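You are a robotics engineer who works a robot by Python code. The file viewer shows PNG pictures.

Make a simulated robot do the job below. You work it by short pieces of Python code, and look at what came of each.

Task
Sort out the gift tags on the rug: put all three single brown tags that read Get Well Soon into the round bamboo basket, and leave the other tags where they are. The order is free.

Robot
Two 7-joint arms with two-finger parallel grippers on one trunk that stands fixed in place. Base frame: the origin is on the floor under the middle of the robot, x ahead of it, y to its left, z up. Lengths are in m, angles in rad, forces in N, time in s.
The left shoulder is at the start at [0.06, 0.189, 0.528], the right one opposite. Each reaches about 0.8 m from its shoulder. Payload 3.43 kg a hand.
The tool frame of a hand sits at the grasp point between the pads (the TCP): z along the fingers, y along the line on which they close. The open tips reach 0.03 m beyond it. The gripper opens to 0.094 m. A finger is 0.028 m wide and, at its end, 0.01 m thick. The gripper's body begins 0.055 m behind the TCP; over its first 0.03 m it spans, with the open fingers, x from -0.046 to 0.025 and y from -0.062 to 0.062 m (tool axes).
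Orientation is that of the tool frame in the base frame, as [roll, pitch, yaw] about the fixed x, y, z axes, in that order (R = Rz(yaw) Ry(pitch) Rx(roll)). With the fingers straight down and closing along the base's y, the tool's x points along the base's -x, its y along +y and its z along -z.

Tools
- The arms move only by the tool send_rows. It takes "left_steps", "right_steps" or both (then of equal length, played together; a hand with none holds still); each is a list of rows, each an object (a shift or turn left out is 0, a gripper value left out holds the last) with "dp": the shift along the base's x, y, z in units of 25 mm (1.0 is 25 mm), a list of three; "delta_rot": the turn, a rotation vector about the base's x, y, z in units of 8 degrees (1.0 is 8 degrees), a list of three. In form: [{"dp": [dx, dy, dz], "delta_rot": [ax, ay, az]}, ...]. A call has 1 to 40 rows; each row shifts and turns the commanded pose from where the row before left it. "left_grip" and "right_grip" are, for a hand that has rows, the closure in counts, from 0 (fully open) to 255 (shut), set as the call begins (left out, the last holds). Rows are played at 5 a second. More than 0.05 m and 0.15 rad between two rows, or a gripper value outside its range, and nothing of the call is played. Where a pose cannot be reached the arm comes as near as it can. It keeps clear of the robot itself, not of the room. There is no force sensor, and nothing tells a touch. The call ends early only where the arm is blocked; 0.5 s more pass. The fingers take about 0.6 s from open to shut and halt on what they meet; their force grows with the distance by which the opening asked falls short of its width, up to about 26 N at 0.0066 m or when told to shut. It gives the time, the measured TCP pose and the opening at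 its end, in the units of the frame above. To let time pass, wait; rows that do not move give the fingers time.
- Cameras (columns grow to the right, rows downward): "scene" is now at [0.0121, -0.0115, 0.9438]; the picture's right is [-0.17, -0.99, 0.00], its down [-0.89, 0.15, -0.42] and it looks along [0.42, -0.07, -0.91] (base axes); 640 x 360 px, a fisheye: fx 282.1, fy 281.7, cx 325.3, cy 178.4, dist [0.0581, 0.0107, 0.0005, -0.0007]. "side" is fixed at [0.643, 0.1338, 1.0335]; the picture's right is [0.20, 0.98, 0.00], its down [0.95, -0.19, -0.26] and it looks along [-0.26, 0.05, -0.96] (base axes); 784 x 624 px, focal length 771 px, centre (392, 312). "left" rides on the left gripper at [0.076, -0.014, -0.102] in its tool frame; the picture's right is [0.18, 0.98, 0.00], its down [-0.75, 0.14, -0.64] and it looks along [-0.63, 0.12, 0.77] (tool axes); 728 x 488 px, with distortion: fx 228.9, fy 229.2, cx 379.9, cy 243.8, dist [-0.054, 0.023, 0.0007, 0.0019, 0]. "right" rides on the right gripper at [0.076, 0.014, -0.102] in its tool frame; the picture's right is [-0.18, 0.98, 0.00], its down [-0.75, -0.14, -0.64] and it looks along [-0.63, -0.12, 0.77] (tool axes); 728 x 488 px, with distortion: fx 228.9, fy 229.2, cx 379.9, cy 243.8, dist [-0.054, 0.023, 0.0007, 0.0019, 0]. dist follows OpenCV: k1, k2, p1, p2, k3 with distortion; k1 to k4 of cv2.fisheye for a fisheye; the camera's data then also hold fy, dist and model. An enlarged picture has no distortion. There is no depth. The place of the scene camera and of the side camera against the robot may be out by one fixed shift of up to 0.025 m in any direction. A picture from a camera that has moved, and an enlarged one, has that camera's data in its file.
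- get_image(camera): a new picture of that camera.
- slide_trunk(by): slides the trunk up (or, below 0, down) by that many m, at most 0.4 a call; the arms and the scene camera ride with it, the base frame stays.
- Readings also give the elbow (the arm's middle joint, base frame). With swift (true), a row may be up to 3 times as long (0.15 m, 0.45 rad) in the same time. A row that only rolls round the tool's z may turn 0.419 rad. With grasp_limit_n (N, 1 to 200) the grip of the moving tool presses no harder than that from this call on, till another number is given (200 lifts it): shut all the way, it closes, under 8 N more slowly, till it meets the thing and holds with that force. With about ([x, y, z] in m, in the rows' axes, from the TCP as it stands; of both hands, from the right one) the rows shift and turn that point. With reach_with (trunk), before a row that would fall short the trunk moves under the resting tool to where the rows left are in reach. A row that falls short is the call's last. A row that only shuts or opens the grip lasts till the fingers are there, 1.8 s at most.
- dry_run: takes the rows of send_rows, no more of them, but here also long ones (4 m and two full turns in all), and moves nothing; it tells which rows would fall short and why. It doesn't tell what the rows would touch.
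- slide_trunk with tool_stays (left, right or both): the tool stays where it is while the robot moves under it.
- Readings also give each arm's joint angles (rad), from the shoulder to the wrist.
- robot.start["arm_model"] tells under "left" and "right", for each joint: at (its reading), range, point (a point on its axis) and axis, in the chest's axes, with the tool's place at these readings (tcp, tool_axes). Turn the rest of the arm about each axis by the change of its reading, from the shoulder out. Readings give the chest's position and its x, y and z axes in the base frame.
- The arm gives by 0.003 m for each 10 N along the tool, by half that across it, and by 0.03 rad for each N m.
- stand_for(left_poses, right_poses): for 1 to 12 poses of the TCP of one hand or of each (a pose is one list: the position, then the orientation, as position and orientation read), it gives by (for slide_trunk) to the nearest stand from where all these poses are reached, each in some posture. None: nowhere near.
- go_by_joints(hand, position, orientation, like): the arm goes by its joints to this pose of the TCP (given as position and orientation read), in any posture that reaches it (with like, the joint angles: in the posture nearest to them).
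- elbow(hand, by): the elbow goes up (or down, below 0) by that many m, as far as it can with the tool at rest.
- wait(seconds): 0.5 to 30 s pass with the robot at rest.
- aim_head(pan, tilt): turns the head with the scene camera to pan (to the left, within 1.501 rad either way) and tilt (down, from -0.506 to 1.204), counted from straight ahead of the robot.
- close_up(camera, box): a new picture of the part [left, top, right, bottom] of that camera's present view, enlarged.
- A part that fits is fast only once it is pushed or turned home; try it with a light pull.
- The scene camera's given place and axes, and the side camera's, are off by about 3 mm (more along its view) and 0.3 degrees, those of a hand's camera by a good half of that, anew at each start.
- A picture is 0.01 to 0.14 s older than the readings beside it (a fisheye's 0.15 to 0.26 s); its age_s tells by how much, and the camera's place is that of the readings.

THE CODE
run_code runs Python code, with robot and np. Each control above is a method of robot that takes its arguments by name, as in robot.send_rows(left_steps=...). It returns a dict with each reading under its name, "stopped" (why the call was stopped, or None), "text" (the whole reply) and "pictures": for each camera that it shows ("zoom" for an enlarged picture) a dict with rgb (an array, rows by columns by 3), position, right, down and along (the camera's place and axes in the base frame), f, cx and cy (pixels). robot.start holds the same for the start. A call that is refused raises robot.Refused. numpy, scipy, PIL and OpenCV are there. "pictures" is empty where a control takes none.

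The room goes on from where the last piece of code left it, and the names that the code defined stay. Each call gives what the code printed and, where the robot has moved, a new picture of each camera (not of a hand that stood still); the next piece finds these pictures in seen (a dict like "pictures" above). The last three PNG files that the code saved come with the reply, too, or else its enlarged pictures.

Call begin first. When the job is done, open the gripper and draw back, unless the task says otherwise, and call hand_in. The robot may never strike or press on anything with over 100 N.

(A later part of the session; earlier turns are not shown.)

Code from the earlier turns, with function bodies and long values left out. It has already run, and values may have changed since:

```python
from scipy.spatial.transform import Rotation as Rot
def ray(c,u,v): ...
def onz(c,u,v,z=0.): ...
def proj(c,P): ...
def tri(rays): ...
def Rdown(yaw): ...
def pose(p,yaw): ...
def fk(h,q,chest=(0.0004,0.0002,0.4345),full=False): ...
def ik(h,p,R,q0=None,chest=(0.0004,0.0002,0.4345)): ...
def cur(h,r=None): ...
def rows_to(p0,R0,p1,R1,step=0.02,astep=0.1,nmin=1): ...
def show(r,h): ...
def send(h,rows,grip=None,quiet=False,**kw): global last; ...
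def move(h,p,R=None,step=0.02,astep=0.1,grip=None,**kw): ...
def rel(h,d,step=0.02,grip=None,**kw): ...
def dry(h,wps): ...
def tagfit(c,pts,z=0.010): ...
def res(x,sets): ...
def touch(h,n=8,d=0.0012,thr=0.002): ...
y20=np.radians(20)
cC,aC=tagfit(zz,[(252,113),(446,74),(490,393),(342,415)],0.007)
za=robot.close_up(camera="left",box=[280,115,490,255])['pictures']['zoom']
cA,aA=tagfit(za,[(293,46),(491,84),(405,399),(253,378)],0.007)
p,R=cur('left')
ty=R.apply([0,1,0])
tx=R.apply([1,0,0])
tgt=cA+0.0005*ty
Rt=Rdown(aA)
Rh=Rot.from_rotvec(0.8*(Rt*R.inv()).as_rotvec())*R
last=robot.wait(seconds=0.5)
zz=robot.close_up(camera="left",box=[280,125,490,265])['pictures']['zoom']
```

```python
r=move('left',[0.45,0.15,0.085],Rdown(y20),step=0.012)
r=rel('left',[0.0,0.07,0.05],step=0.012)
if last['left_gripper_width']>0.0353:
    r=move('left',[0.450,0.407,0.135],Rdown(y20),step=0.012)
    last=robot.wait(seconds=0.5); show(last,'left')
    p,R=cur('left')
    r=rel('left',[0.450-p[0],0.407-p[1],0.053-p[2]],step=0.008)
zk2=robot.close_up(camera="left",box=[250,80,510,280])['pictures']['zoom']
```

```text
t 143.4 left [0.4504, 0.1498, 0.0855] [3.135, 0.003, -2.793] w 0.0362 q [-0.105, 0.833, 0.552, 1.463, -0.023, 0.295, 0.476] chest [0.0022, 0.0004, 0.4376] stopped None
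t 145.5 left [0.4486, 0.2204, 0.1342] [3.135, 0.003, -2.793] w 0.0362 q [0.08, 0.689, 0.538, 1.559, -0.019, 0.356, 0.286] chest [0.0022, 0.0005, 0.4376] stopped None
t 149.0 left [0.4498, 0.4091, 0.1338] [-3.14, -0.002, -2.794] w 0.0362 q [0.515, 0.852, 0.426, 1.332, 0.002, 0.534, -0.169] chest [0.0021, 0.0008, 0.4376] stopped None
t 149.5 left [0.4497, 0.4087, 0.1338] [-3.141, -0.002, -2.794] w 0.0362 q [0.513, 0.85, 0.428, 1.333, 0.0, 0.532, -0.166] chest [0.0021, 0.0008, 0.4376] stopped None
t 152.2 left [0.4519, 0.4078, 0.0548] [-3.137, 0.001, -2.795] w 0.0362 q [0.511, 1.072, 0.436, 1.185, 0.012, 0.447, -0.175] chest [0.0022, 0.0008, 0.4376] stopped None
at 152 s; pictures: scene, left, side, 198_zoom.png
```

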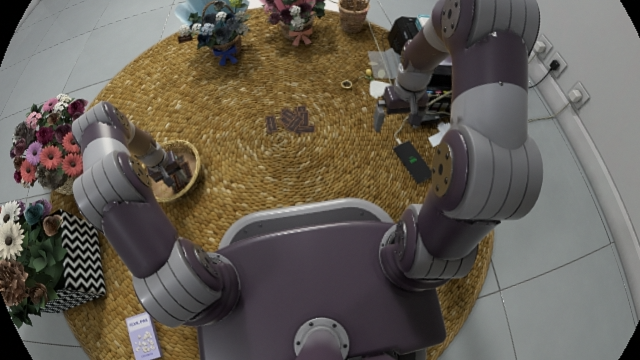

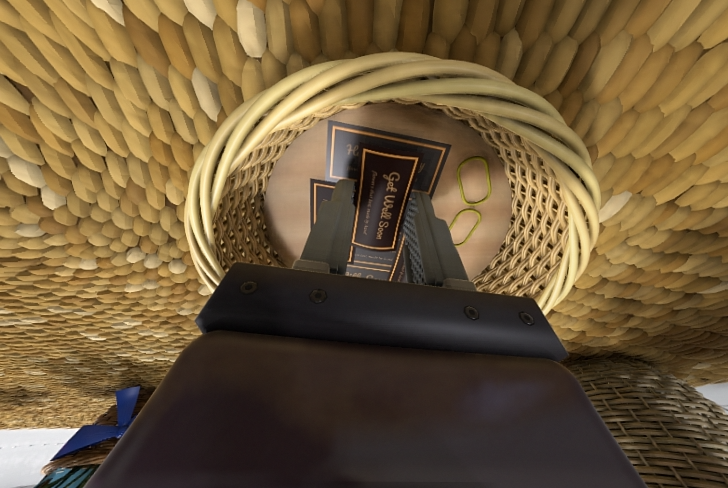

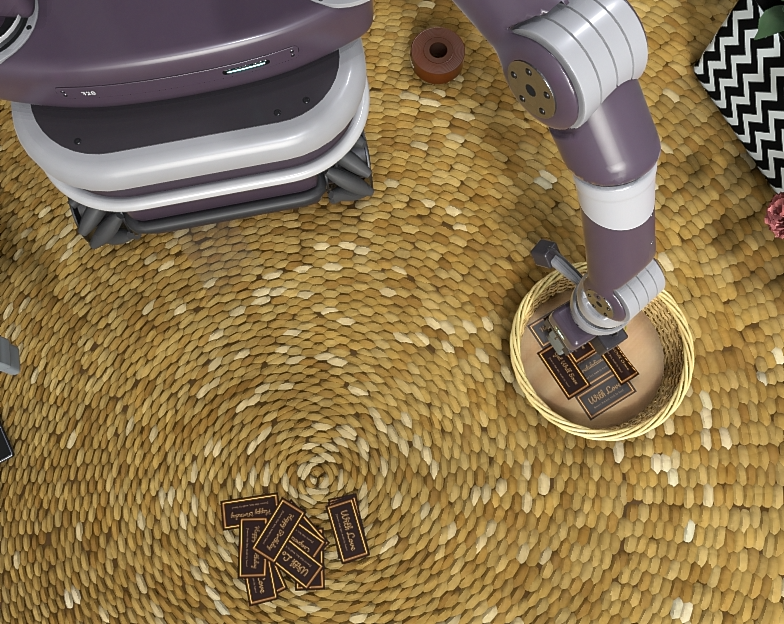

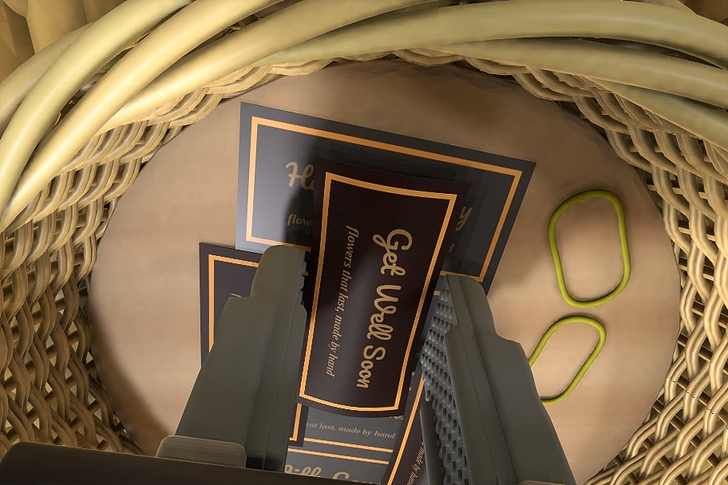

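```python
r=rel('left',[0,0,-0.0075],step=0.003)
for g in (148,128):
    r=send('left',[{}]*3,grip=g,quiet=True)
show(last,'left')
r=rel('left',[0,0,0.02],step=0.005)
r=rel('left',[0,0,0.08],step=0.015)
r=rel('left',[0.04,0.05,0.0],step=0.015,grip=0)
last=robot.wait(seconds=0.5); show(last,'left')
zk3=robot.close_up(camera="left",box=[270,20,480,210])['pictures']['zoom']
```

```text
t 153.1 left [0.45, 0.407, 0.0471] [-3.137, 0.001, -2.795] w 0.0362 q [0.511, 1.091, 0.44, 1.175, 0.012, 0.436, -0.175] chest [0.0022, 0.0008, 0.4376] stopped None
t 154.9 left [0.4507, 0.407, 0.0448] [-3.137, -0.001, -2.795] w 0.0471 q [0.51, 1.093, 0.438, 1.173, 0.012, 0.438, -0.173] chest [0.0022, 0.0008, 0.4376] stopped None
t 156.2 left [0.4502, 0.4057, 0.0664] [-3.137, -0.001, -2.795] w 0.0471 q [0.513, 1.028, 0.443, 1.218, 0.012, 0.454, -0.175] chest [0.0022, 0.0008, 0.4376] stopped None
t 157.7 left [0.452, 0.4069, 0.1467] [-3.137, -0.001, -2.795] w 0.0471 q [0.511, 0.815, 0.428, 1.347, 0.009, 0.552, -0.173] chest [0.0021, 0.0008, 0.4376] stopped None
t 159.1 left [0.4889, 0.4579, 0.1469] [-3.136, -0.004, -2.795] w 0.0939 q [0.562, 1.021, 0.291, 1.084, 0.009, 0.749, -0.22] chest [0.0022, 0.0009, 0.4376] stopped None
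t 159.6 left [0.4886, 0.4576, 0.1468] [-3.136, -0.002, -2.795] w 0.0939 q [0.562, 1.019, 0.293, 1.086, 0.007, 0.745, -0.218] chest [0.0022, 0.0009, 0.4376] stopped None
at 160 s; pictures: scene, left, side, 207_zoom.png
```

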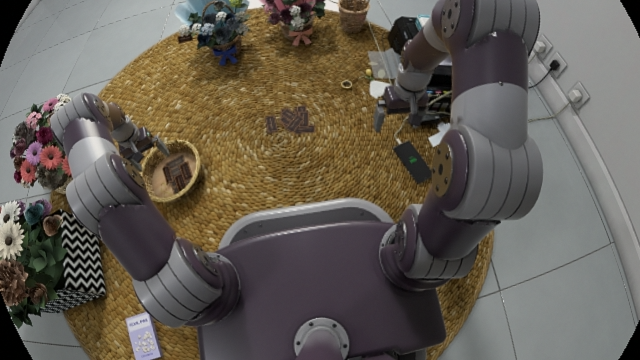

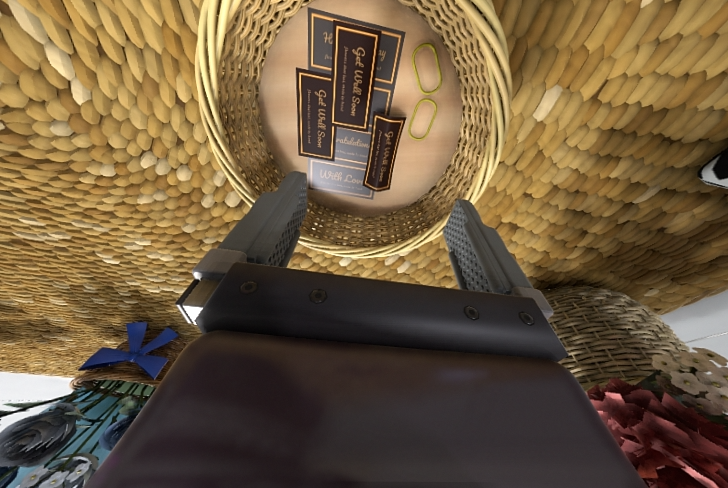

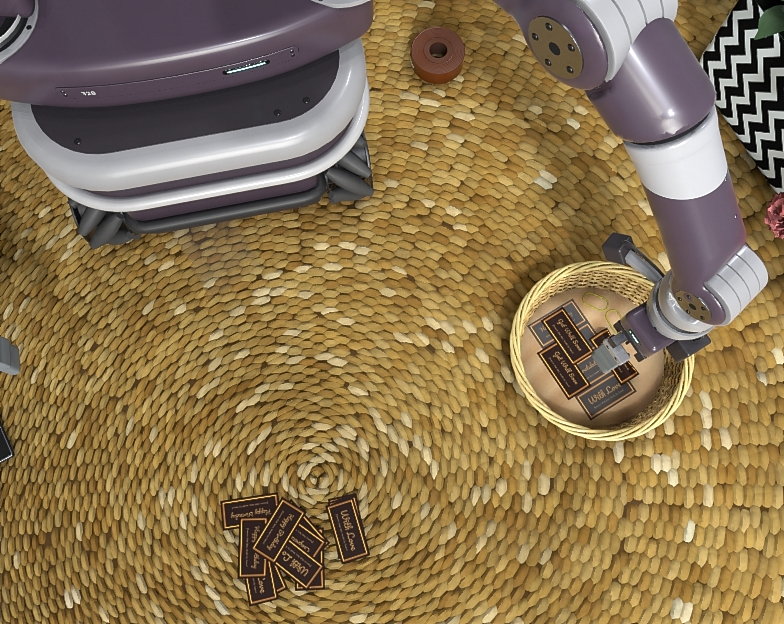

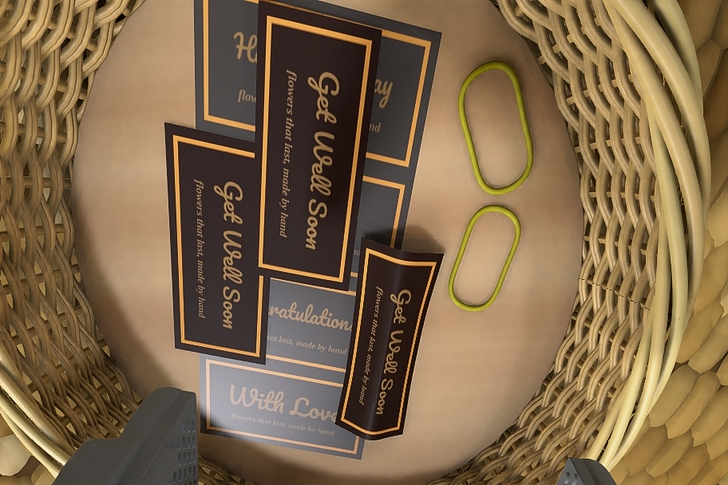

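```python
c1_,a1_=tagfit(zk3,[(365,237),(444,254),(403,433),(336,423)],0.013)
r=send('left',[{}]*6,grip=255,grasp_limit_n=9)
p,R=cur('left');ty=R.apply([0,1,0])
t=c1_+0.001*ty
r=move('left',[t[0],t[1],0.10],Rdown(a1_),step=0.012)
last=robot.wait(seconds=0.5)
p,R=cur('left')
r=rel('left',[t[0]-p[0],t[1]-p[1],0.060-p[2]],step=0.008)
last=robot.wait(seconds=0.5); show(last,'left')
zf=robot.close_up(camera="left",box=[280,115,490,255])['pictures']['zoom']
```

```text
centre [0.4865 0.4603 0.013 ] sides [0.03   0.0738 0.0308 0.0747] ang 19.9
t 165.8 left [0.4891, 0.4578, 0.1467] [-3.134, -0.004, -2.794] w 0.0 q [0.562, 1.021, 0.291, 1.082, 0.01, 0.749, -0.223] chest [0.0022, 0.0009, 0.4376] stopped None
t 167.0 left [0.4873, 0.4622, 0.0992] [-3.139, -0.003, -2.794] w 0.0 q [0.569, 1.145, 0.295, 1.004, 0.002, 0.7, -0.223] chest [0.0022, 0.0009, 0.4376] stopped None
t 168.9 left [0.4873, 0.4584, 0.0623] [-3.141, -0.004, -2.794] w 0.0 q [0.564, 1.251, 0.288, 0.932, 0.002, 0.67, -0.218] chest [0.0022, 0.0009, 0.4376] stopped None
t 169.4 left [0.4873, 0.4585, 0.0626] [-3.141, -0.003, -2.794] w 0.0 q [0.564, 1.25, 0.288, 0.934, 0.002, 0.67, -0.218] chest [0.0022, 0.0009, 0.4376] stopped None
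at 169 s; pictures: scene, left, side, 214_zoom.png
```

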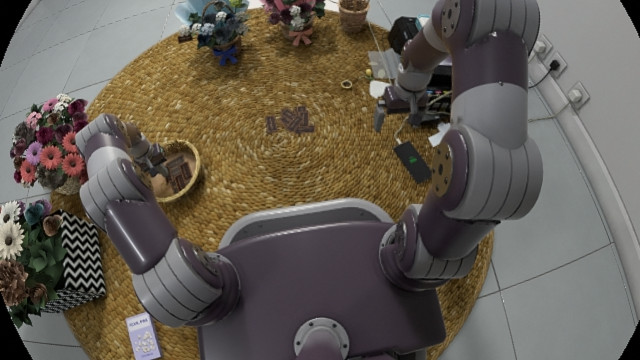

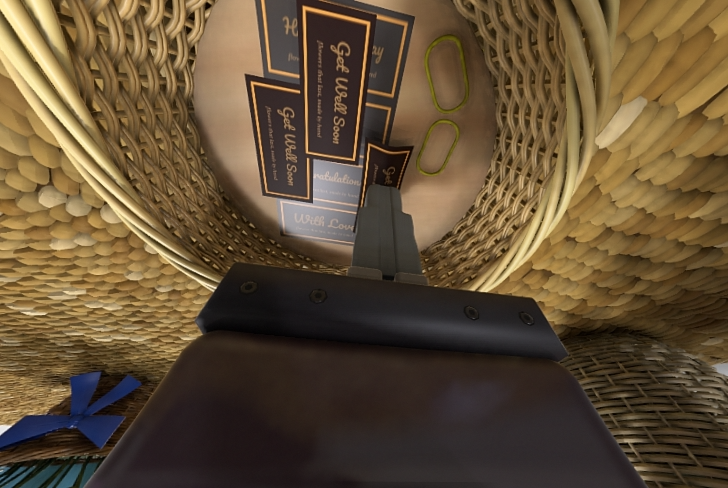

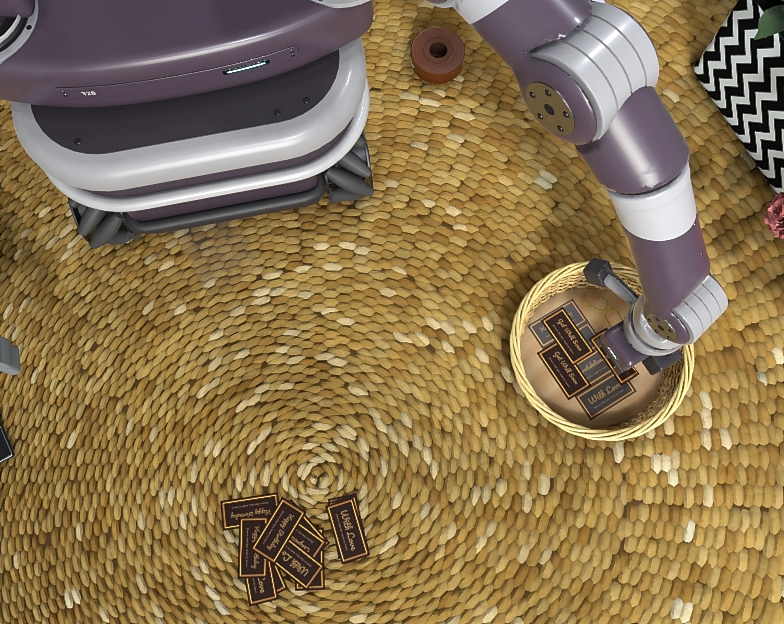

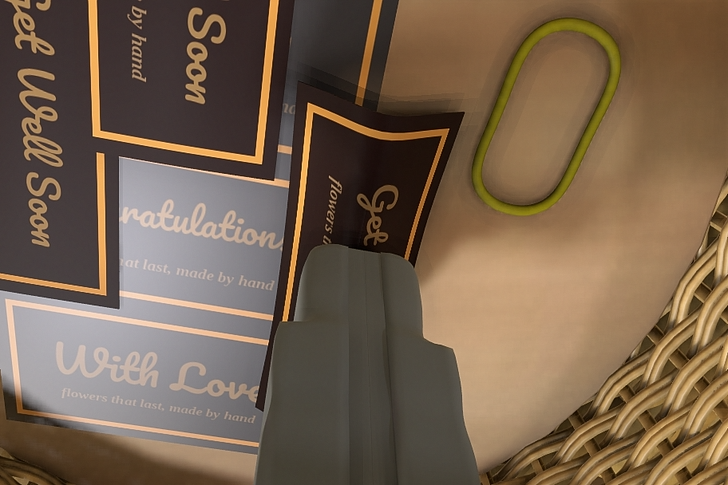

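```python
p,R=cur('left');ty=R.apply([0,1,0])
m=(onz(zf,298,81,0.012)+onz(zf,465,112,0.012))/2
o,d=ray(zf,364,251);o=R.inv().apply(o-p);d=R.inv().apply(d);f=o+d*(0.026-o[2])/d[2]
dy=(m-p)@ty-f[1];print('lateral',dy,f)
r=rel('left',dy*ty+[0,0,0.054-p[2]],step=0.004)
z0=0.054
for i in range(1,12):
    rel('left',[0,0,-0.0014],quiet=True)
    p,R=cur('left');lag=p[2]-(z0-0.0014*i)
    print(i,p,round(lag,4))
    if lag>0.003: break
last=robot.wait(seconds=1.0); show(last,'left')
zf2=robot.close_up(camera="left",box=[280,115,490,255])['pictures']['zoom']
```

```text
lateral 4.070679754567864e-05 [0.01609949 0.00061204 0.026     ]
t 170.4 left [0.4868, 0.4591, 0.0538] [-3.141, -0.001, -2.794] w 0.0 q [0.565, 1.278, 0.283, 0.913, 0.002, 0.667, -0.22] chest [0.0021, 0.0008, 0.4376] stopped None
1 [0.4864 0.4601 0.0506] -0.002
2 [0.488  0.4598 0.0498] -0.0014
3 [0.488  0.4597 0.0483] -0.0015
4 [0.4858 0.4587 0.0475] -0.0009
5 [0.4867 0.4602 0.0465] -0.0005
6 [0.4871 0.4605 0.0453] -0.0003
7 [0.4874 0.4592 0.0438] -0.0004
8 [0.4875 0.4592 0.0437] 0.0009
9 [0.4874 0.4592 0.0437] 0.0023
10 [0.4874 0.4592 0.0437] 0.0037
t 175.9 left [0.4874, 0.4592, 0.0437] [-3.14, 0.002, -2.797] w 0.0 q [0.565, 1.314, 0.276, 0.885, 0.003, 0.667, -0.222] chest [0.0017, 0.0004, 0.4377] stopped None
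at 176 s; pictures: scene, left, side, 228_zoom.png
```

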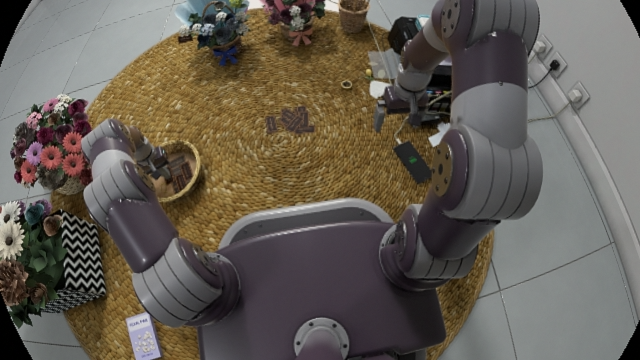

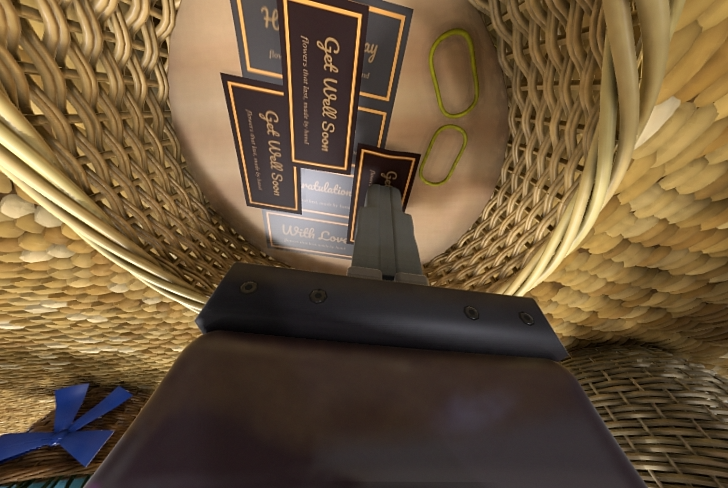

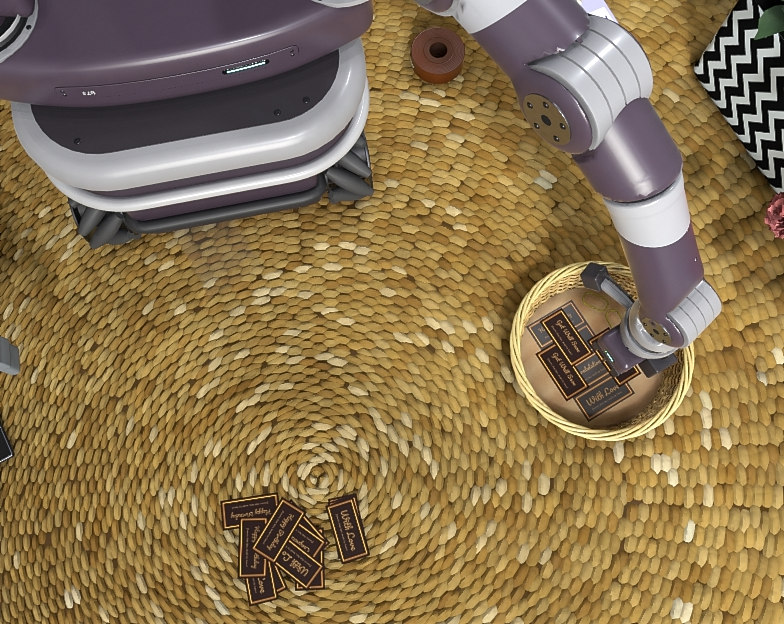

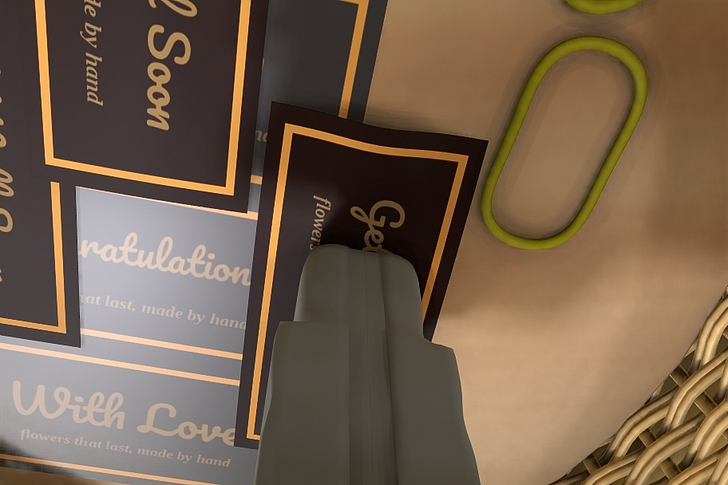

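```python
r=rel('left',[0,0,0.018],step=0.002)
r=rel('left',[0,0,0.085],step=0.012)
r=send('left',[{}]*6,grip=0,grasp_limit_n=200)
zk4=robot.close_up(camera="left",box=[270,20,480,210])['pictures']['zoom']
```

```text
t 178.1 left [0.4879, 0.4596, 0.0554] [3.141, -0.002, -2.795] w 0.0 q [0.564, 1.269, 0.286, 0.918, 0.002, 0.668, -0.218] chest [0.0022, 0.0009, 0.4376] stopped None
t 180.1 left [0.4867, 0.4585, 0.138] [3.141, -0.002, -2.795] w 0.0 q [0.562, 1.031, 0.305, 1.073, 0.0, 0.731, -0.216] chest [0.0022, 0.0009, 0.4376] stopped None
t 182.1 left [0.4881, 0.4594, 0.1386] [3.141, -0.001, -2.794] w 0.0941 q [0.562, 1.033, 0.304, 1.072, 0.0, 0.73, -0.216] chest [0.0022, 0.0009, 0.4376] stopped None
at 182 s; pictures: scene, left, side, 233_zoom.png
```

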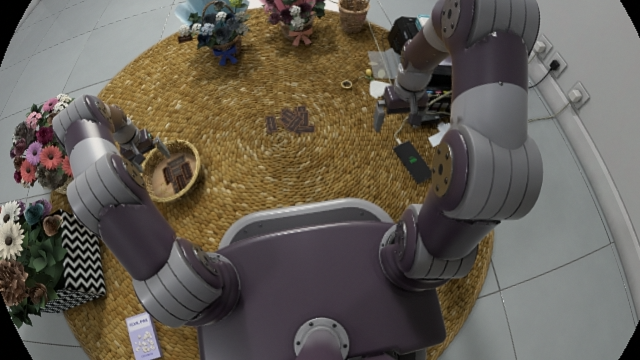

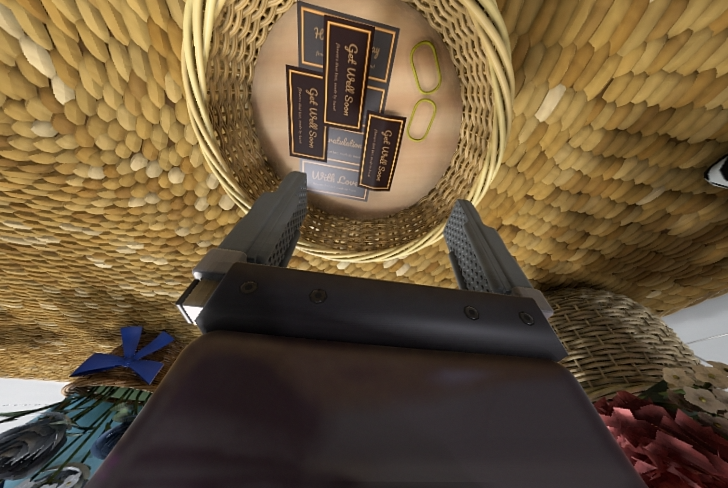

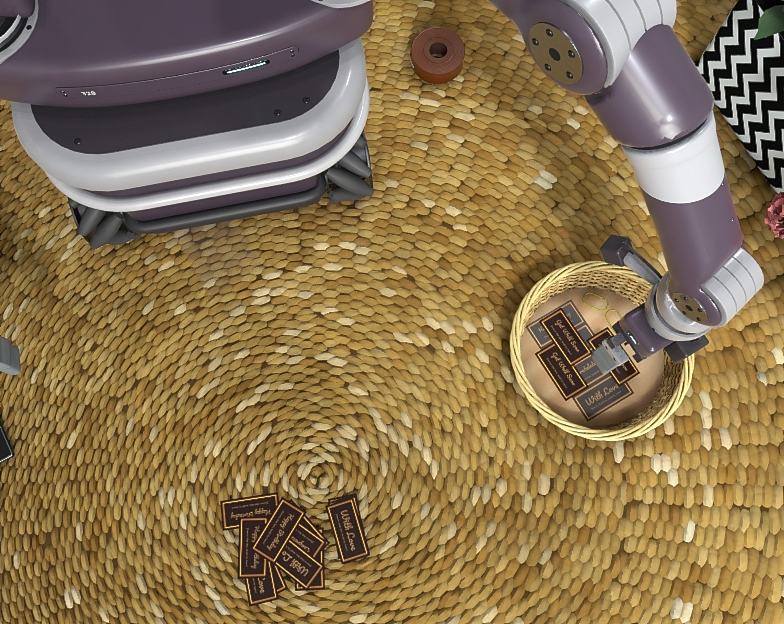

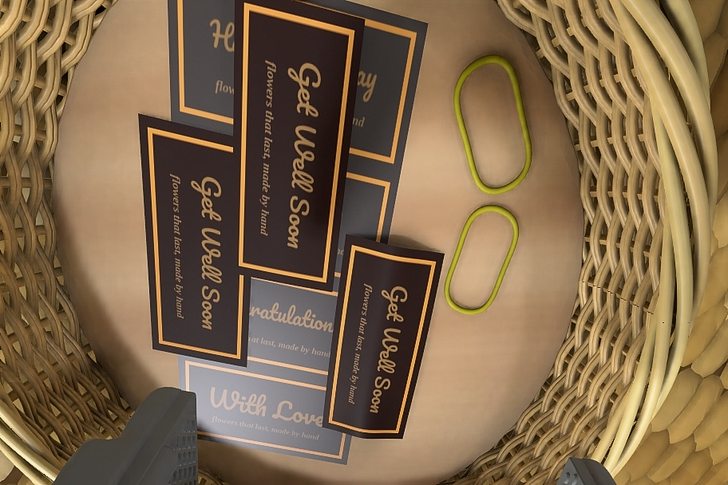

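```python
r=rel('left',[0,0,0.07],step=0.02)
r=move('left',[0.43,0.20,0.28],Rdown(0),step=0.025)
last=robot.wait(seconds=2.0); show(last,'left'); show(last,'right')
a=robot.close_up(camera="side",box=[490,245,710,455])
b=robot.close_up(camera="side",box=[120,380,390,620])
```

```text
t 183.3 left [0.4881, 0.4605, 0.2098] [3.141, -0.001, -2.794] w 0.0941 q [0.564, 0.88, 0.279, 1.145, 0.0, 0.836, -0.216] chest [0.0022, 0.0008, 0.4376] stopped None
t 186.3 left [0.4292, 0.1987, 0.2809] [3.141, 0.002, -3.14] w 0.0941 q [0.026, 0.284, 0.463, 1.752, -0.003, 0.639, -0.023] chest [0.002, 0.0005, 0.4376] stopped None
t 188.3 left [0.4295, 0.1989, 0.2809] [-3.141, 0.002, -3.14] w 0.0941 q [0.028, 0.286, 0.463, 1.751, -0.002, 0.639, -0.026] chest [0.002, 0.0005, 0.4376] stopped None
t 188.3 right [0.4021, -0.271, 0.2623] [3.139, 0.0, 3.135] w 0.0941 q [0.241, 0.22, 0.599, 1.744, 0.007, 0.579, -0.241] chest [0.002, 0.0005, 0.4376] stopped None
at 188 s; pictures: scene, left, side, 238_zoom.png, 239_zoom.png
```

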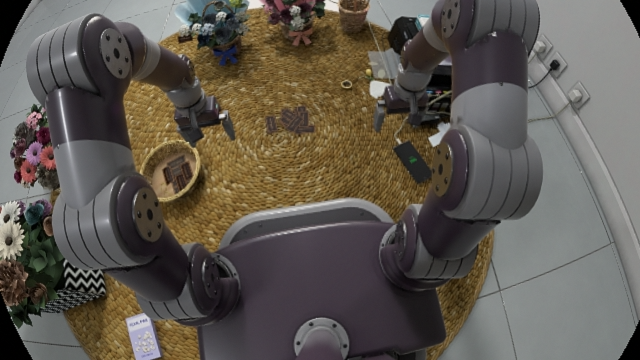

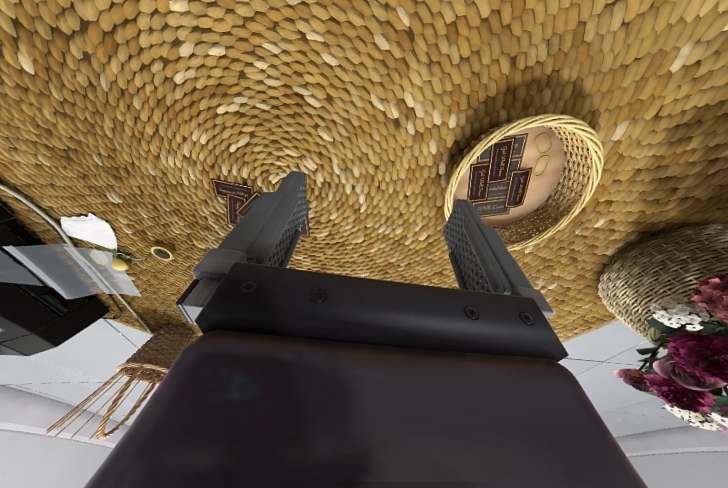

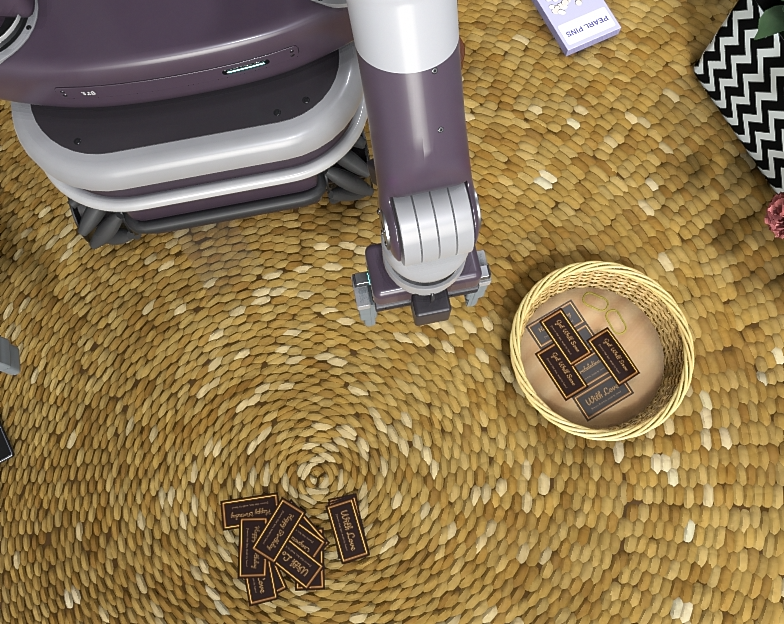

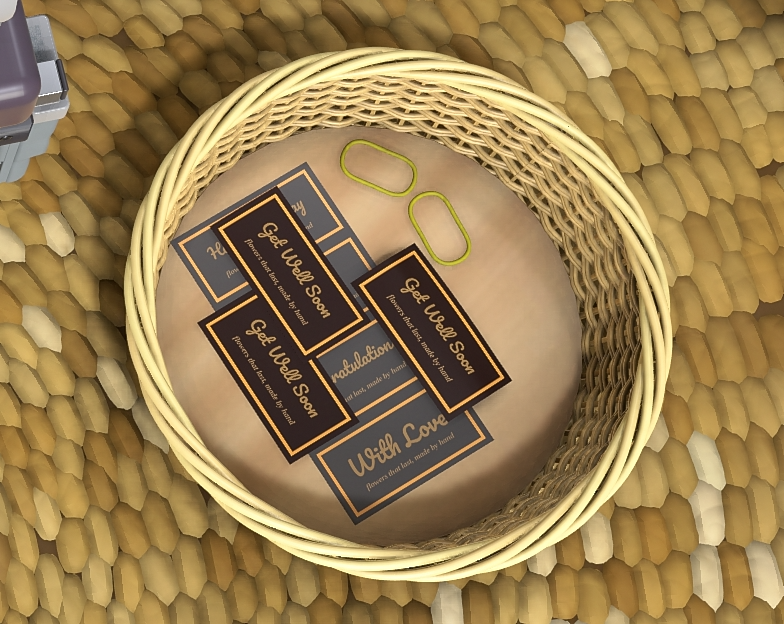

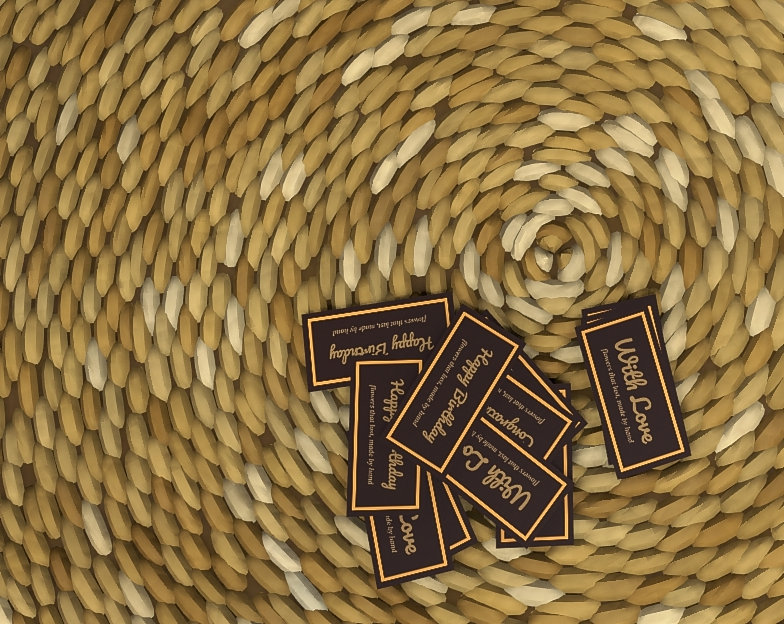

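Request:
hand_in()

```text
Handed in.
```

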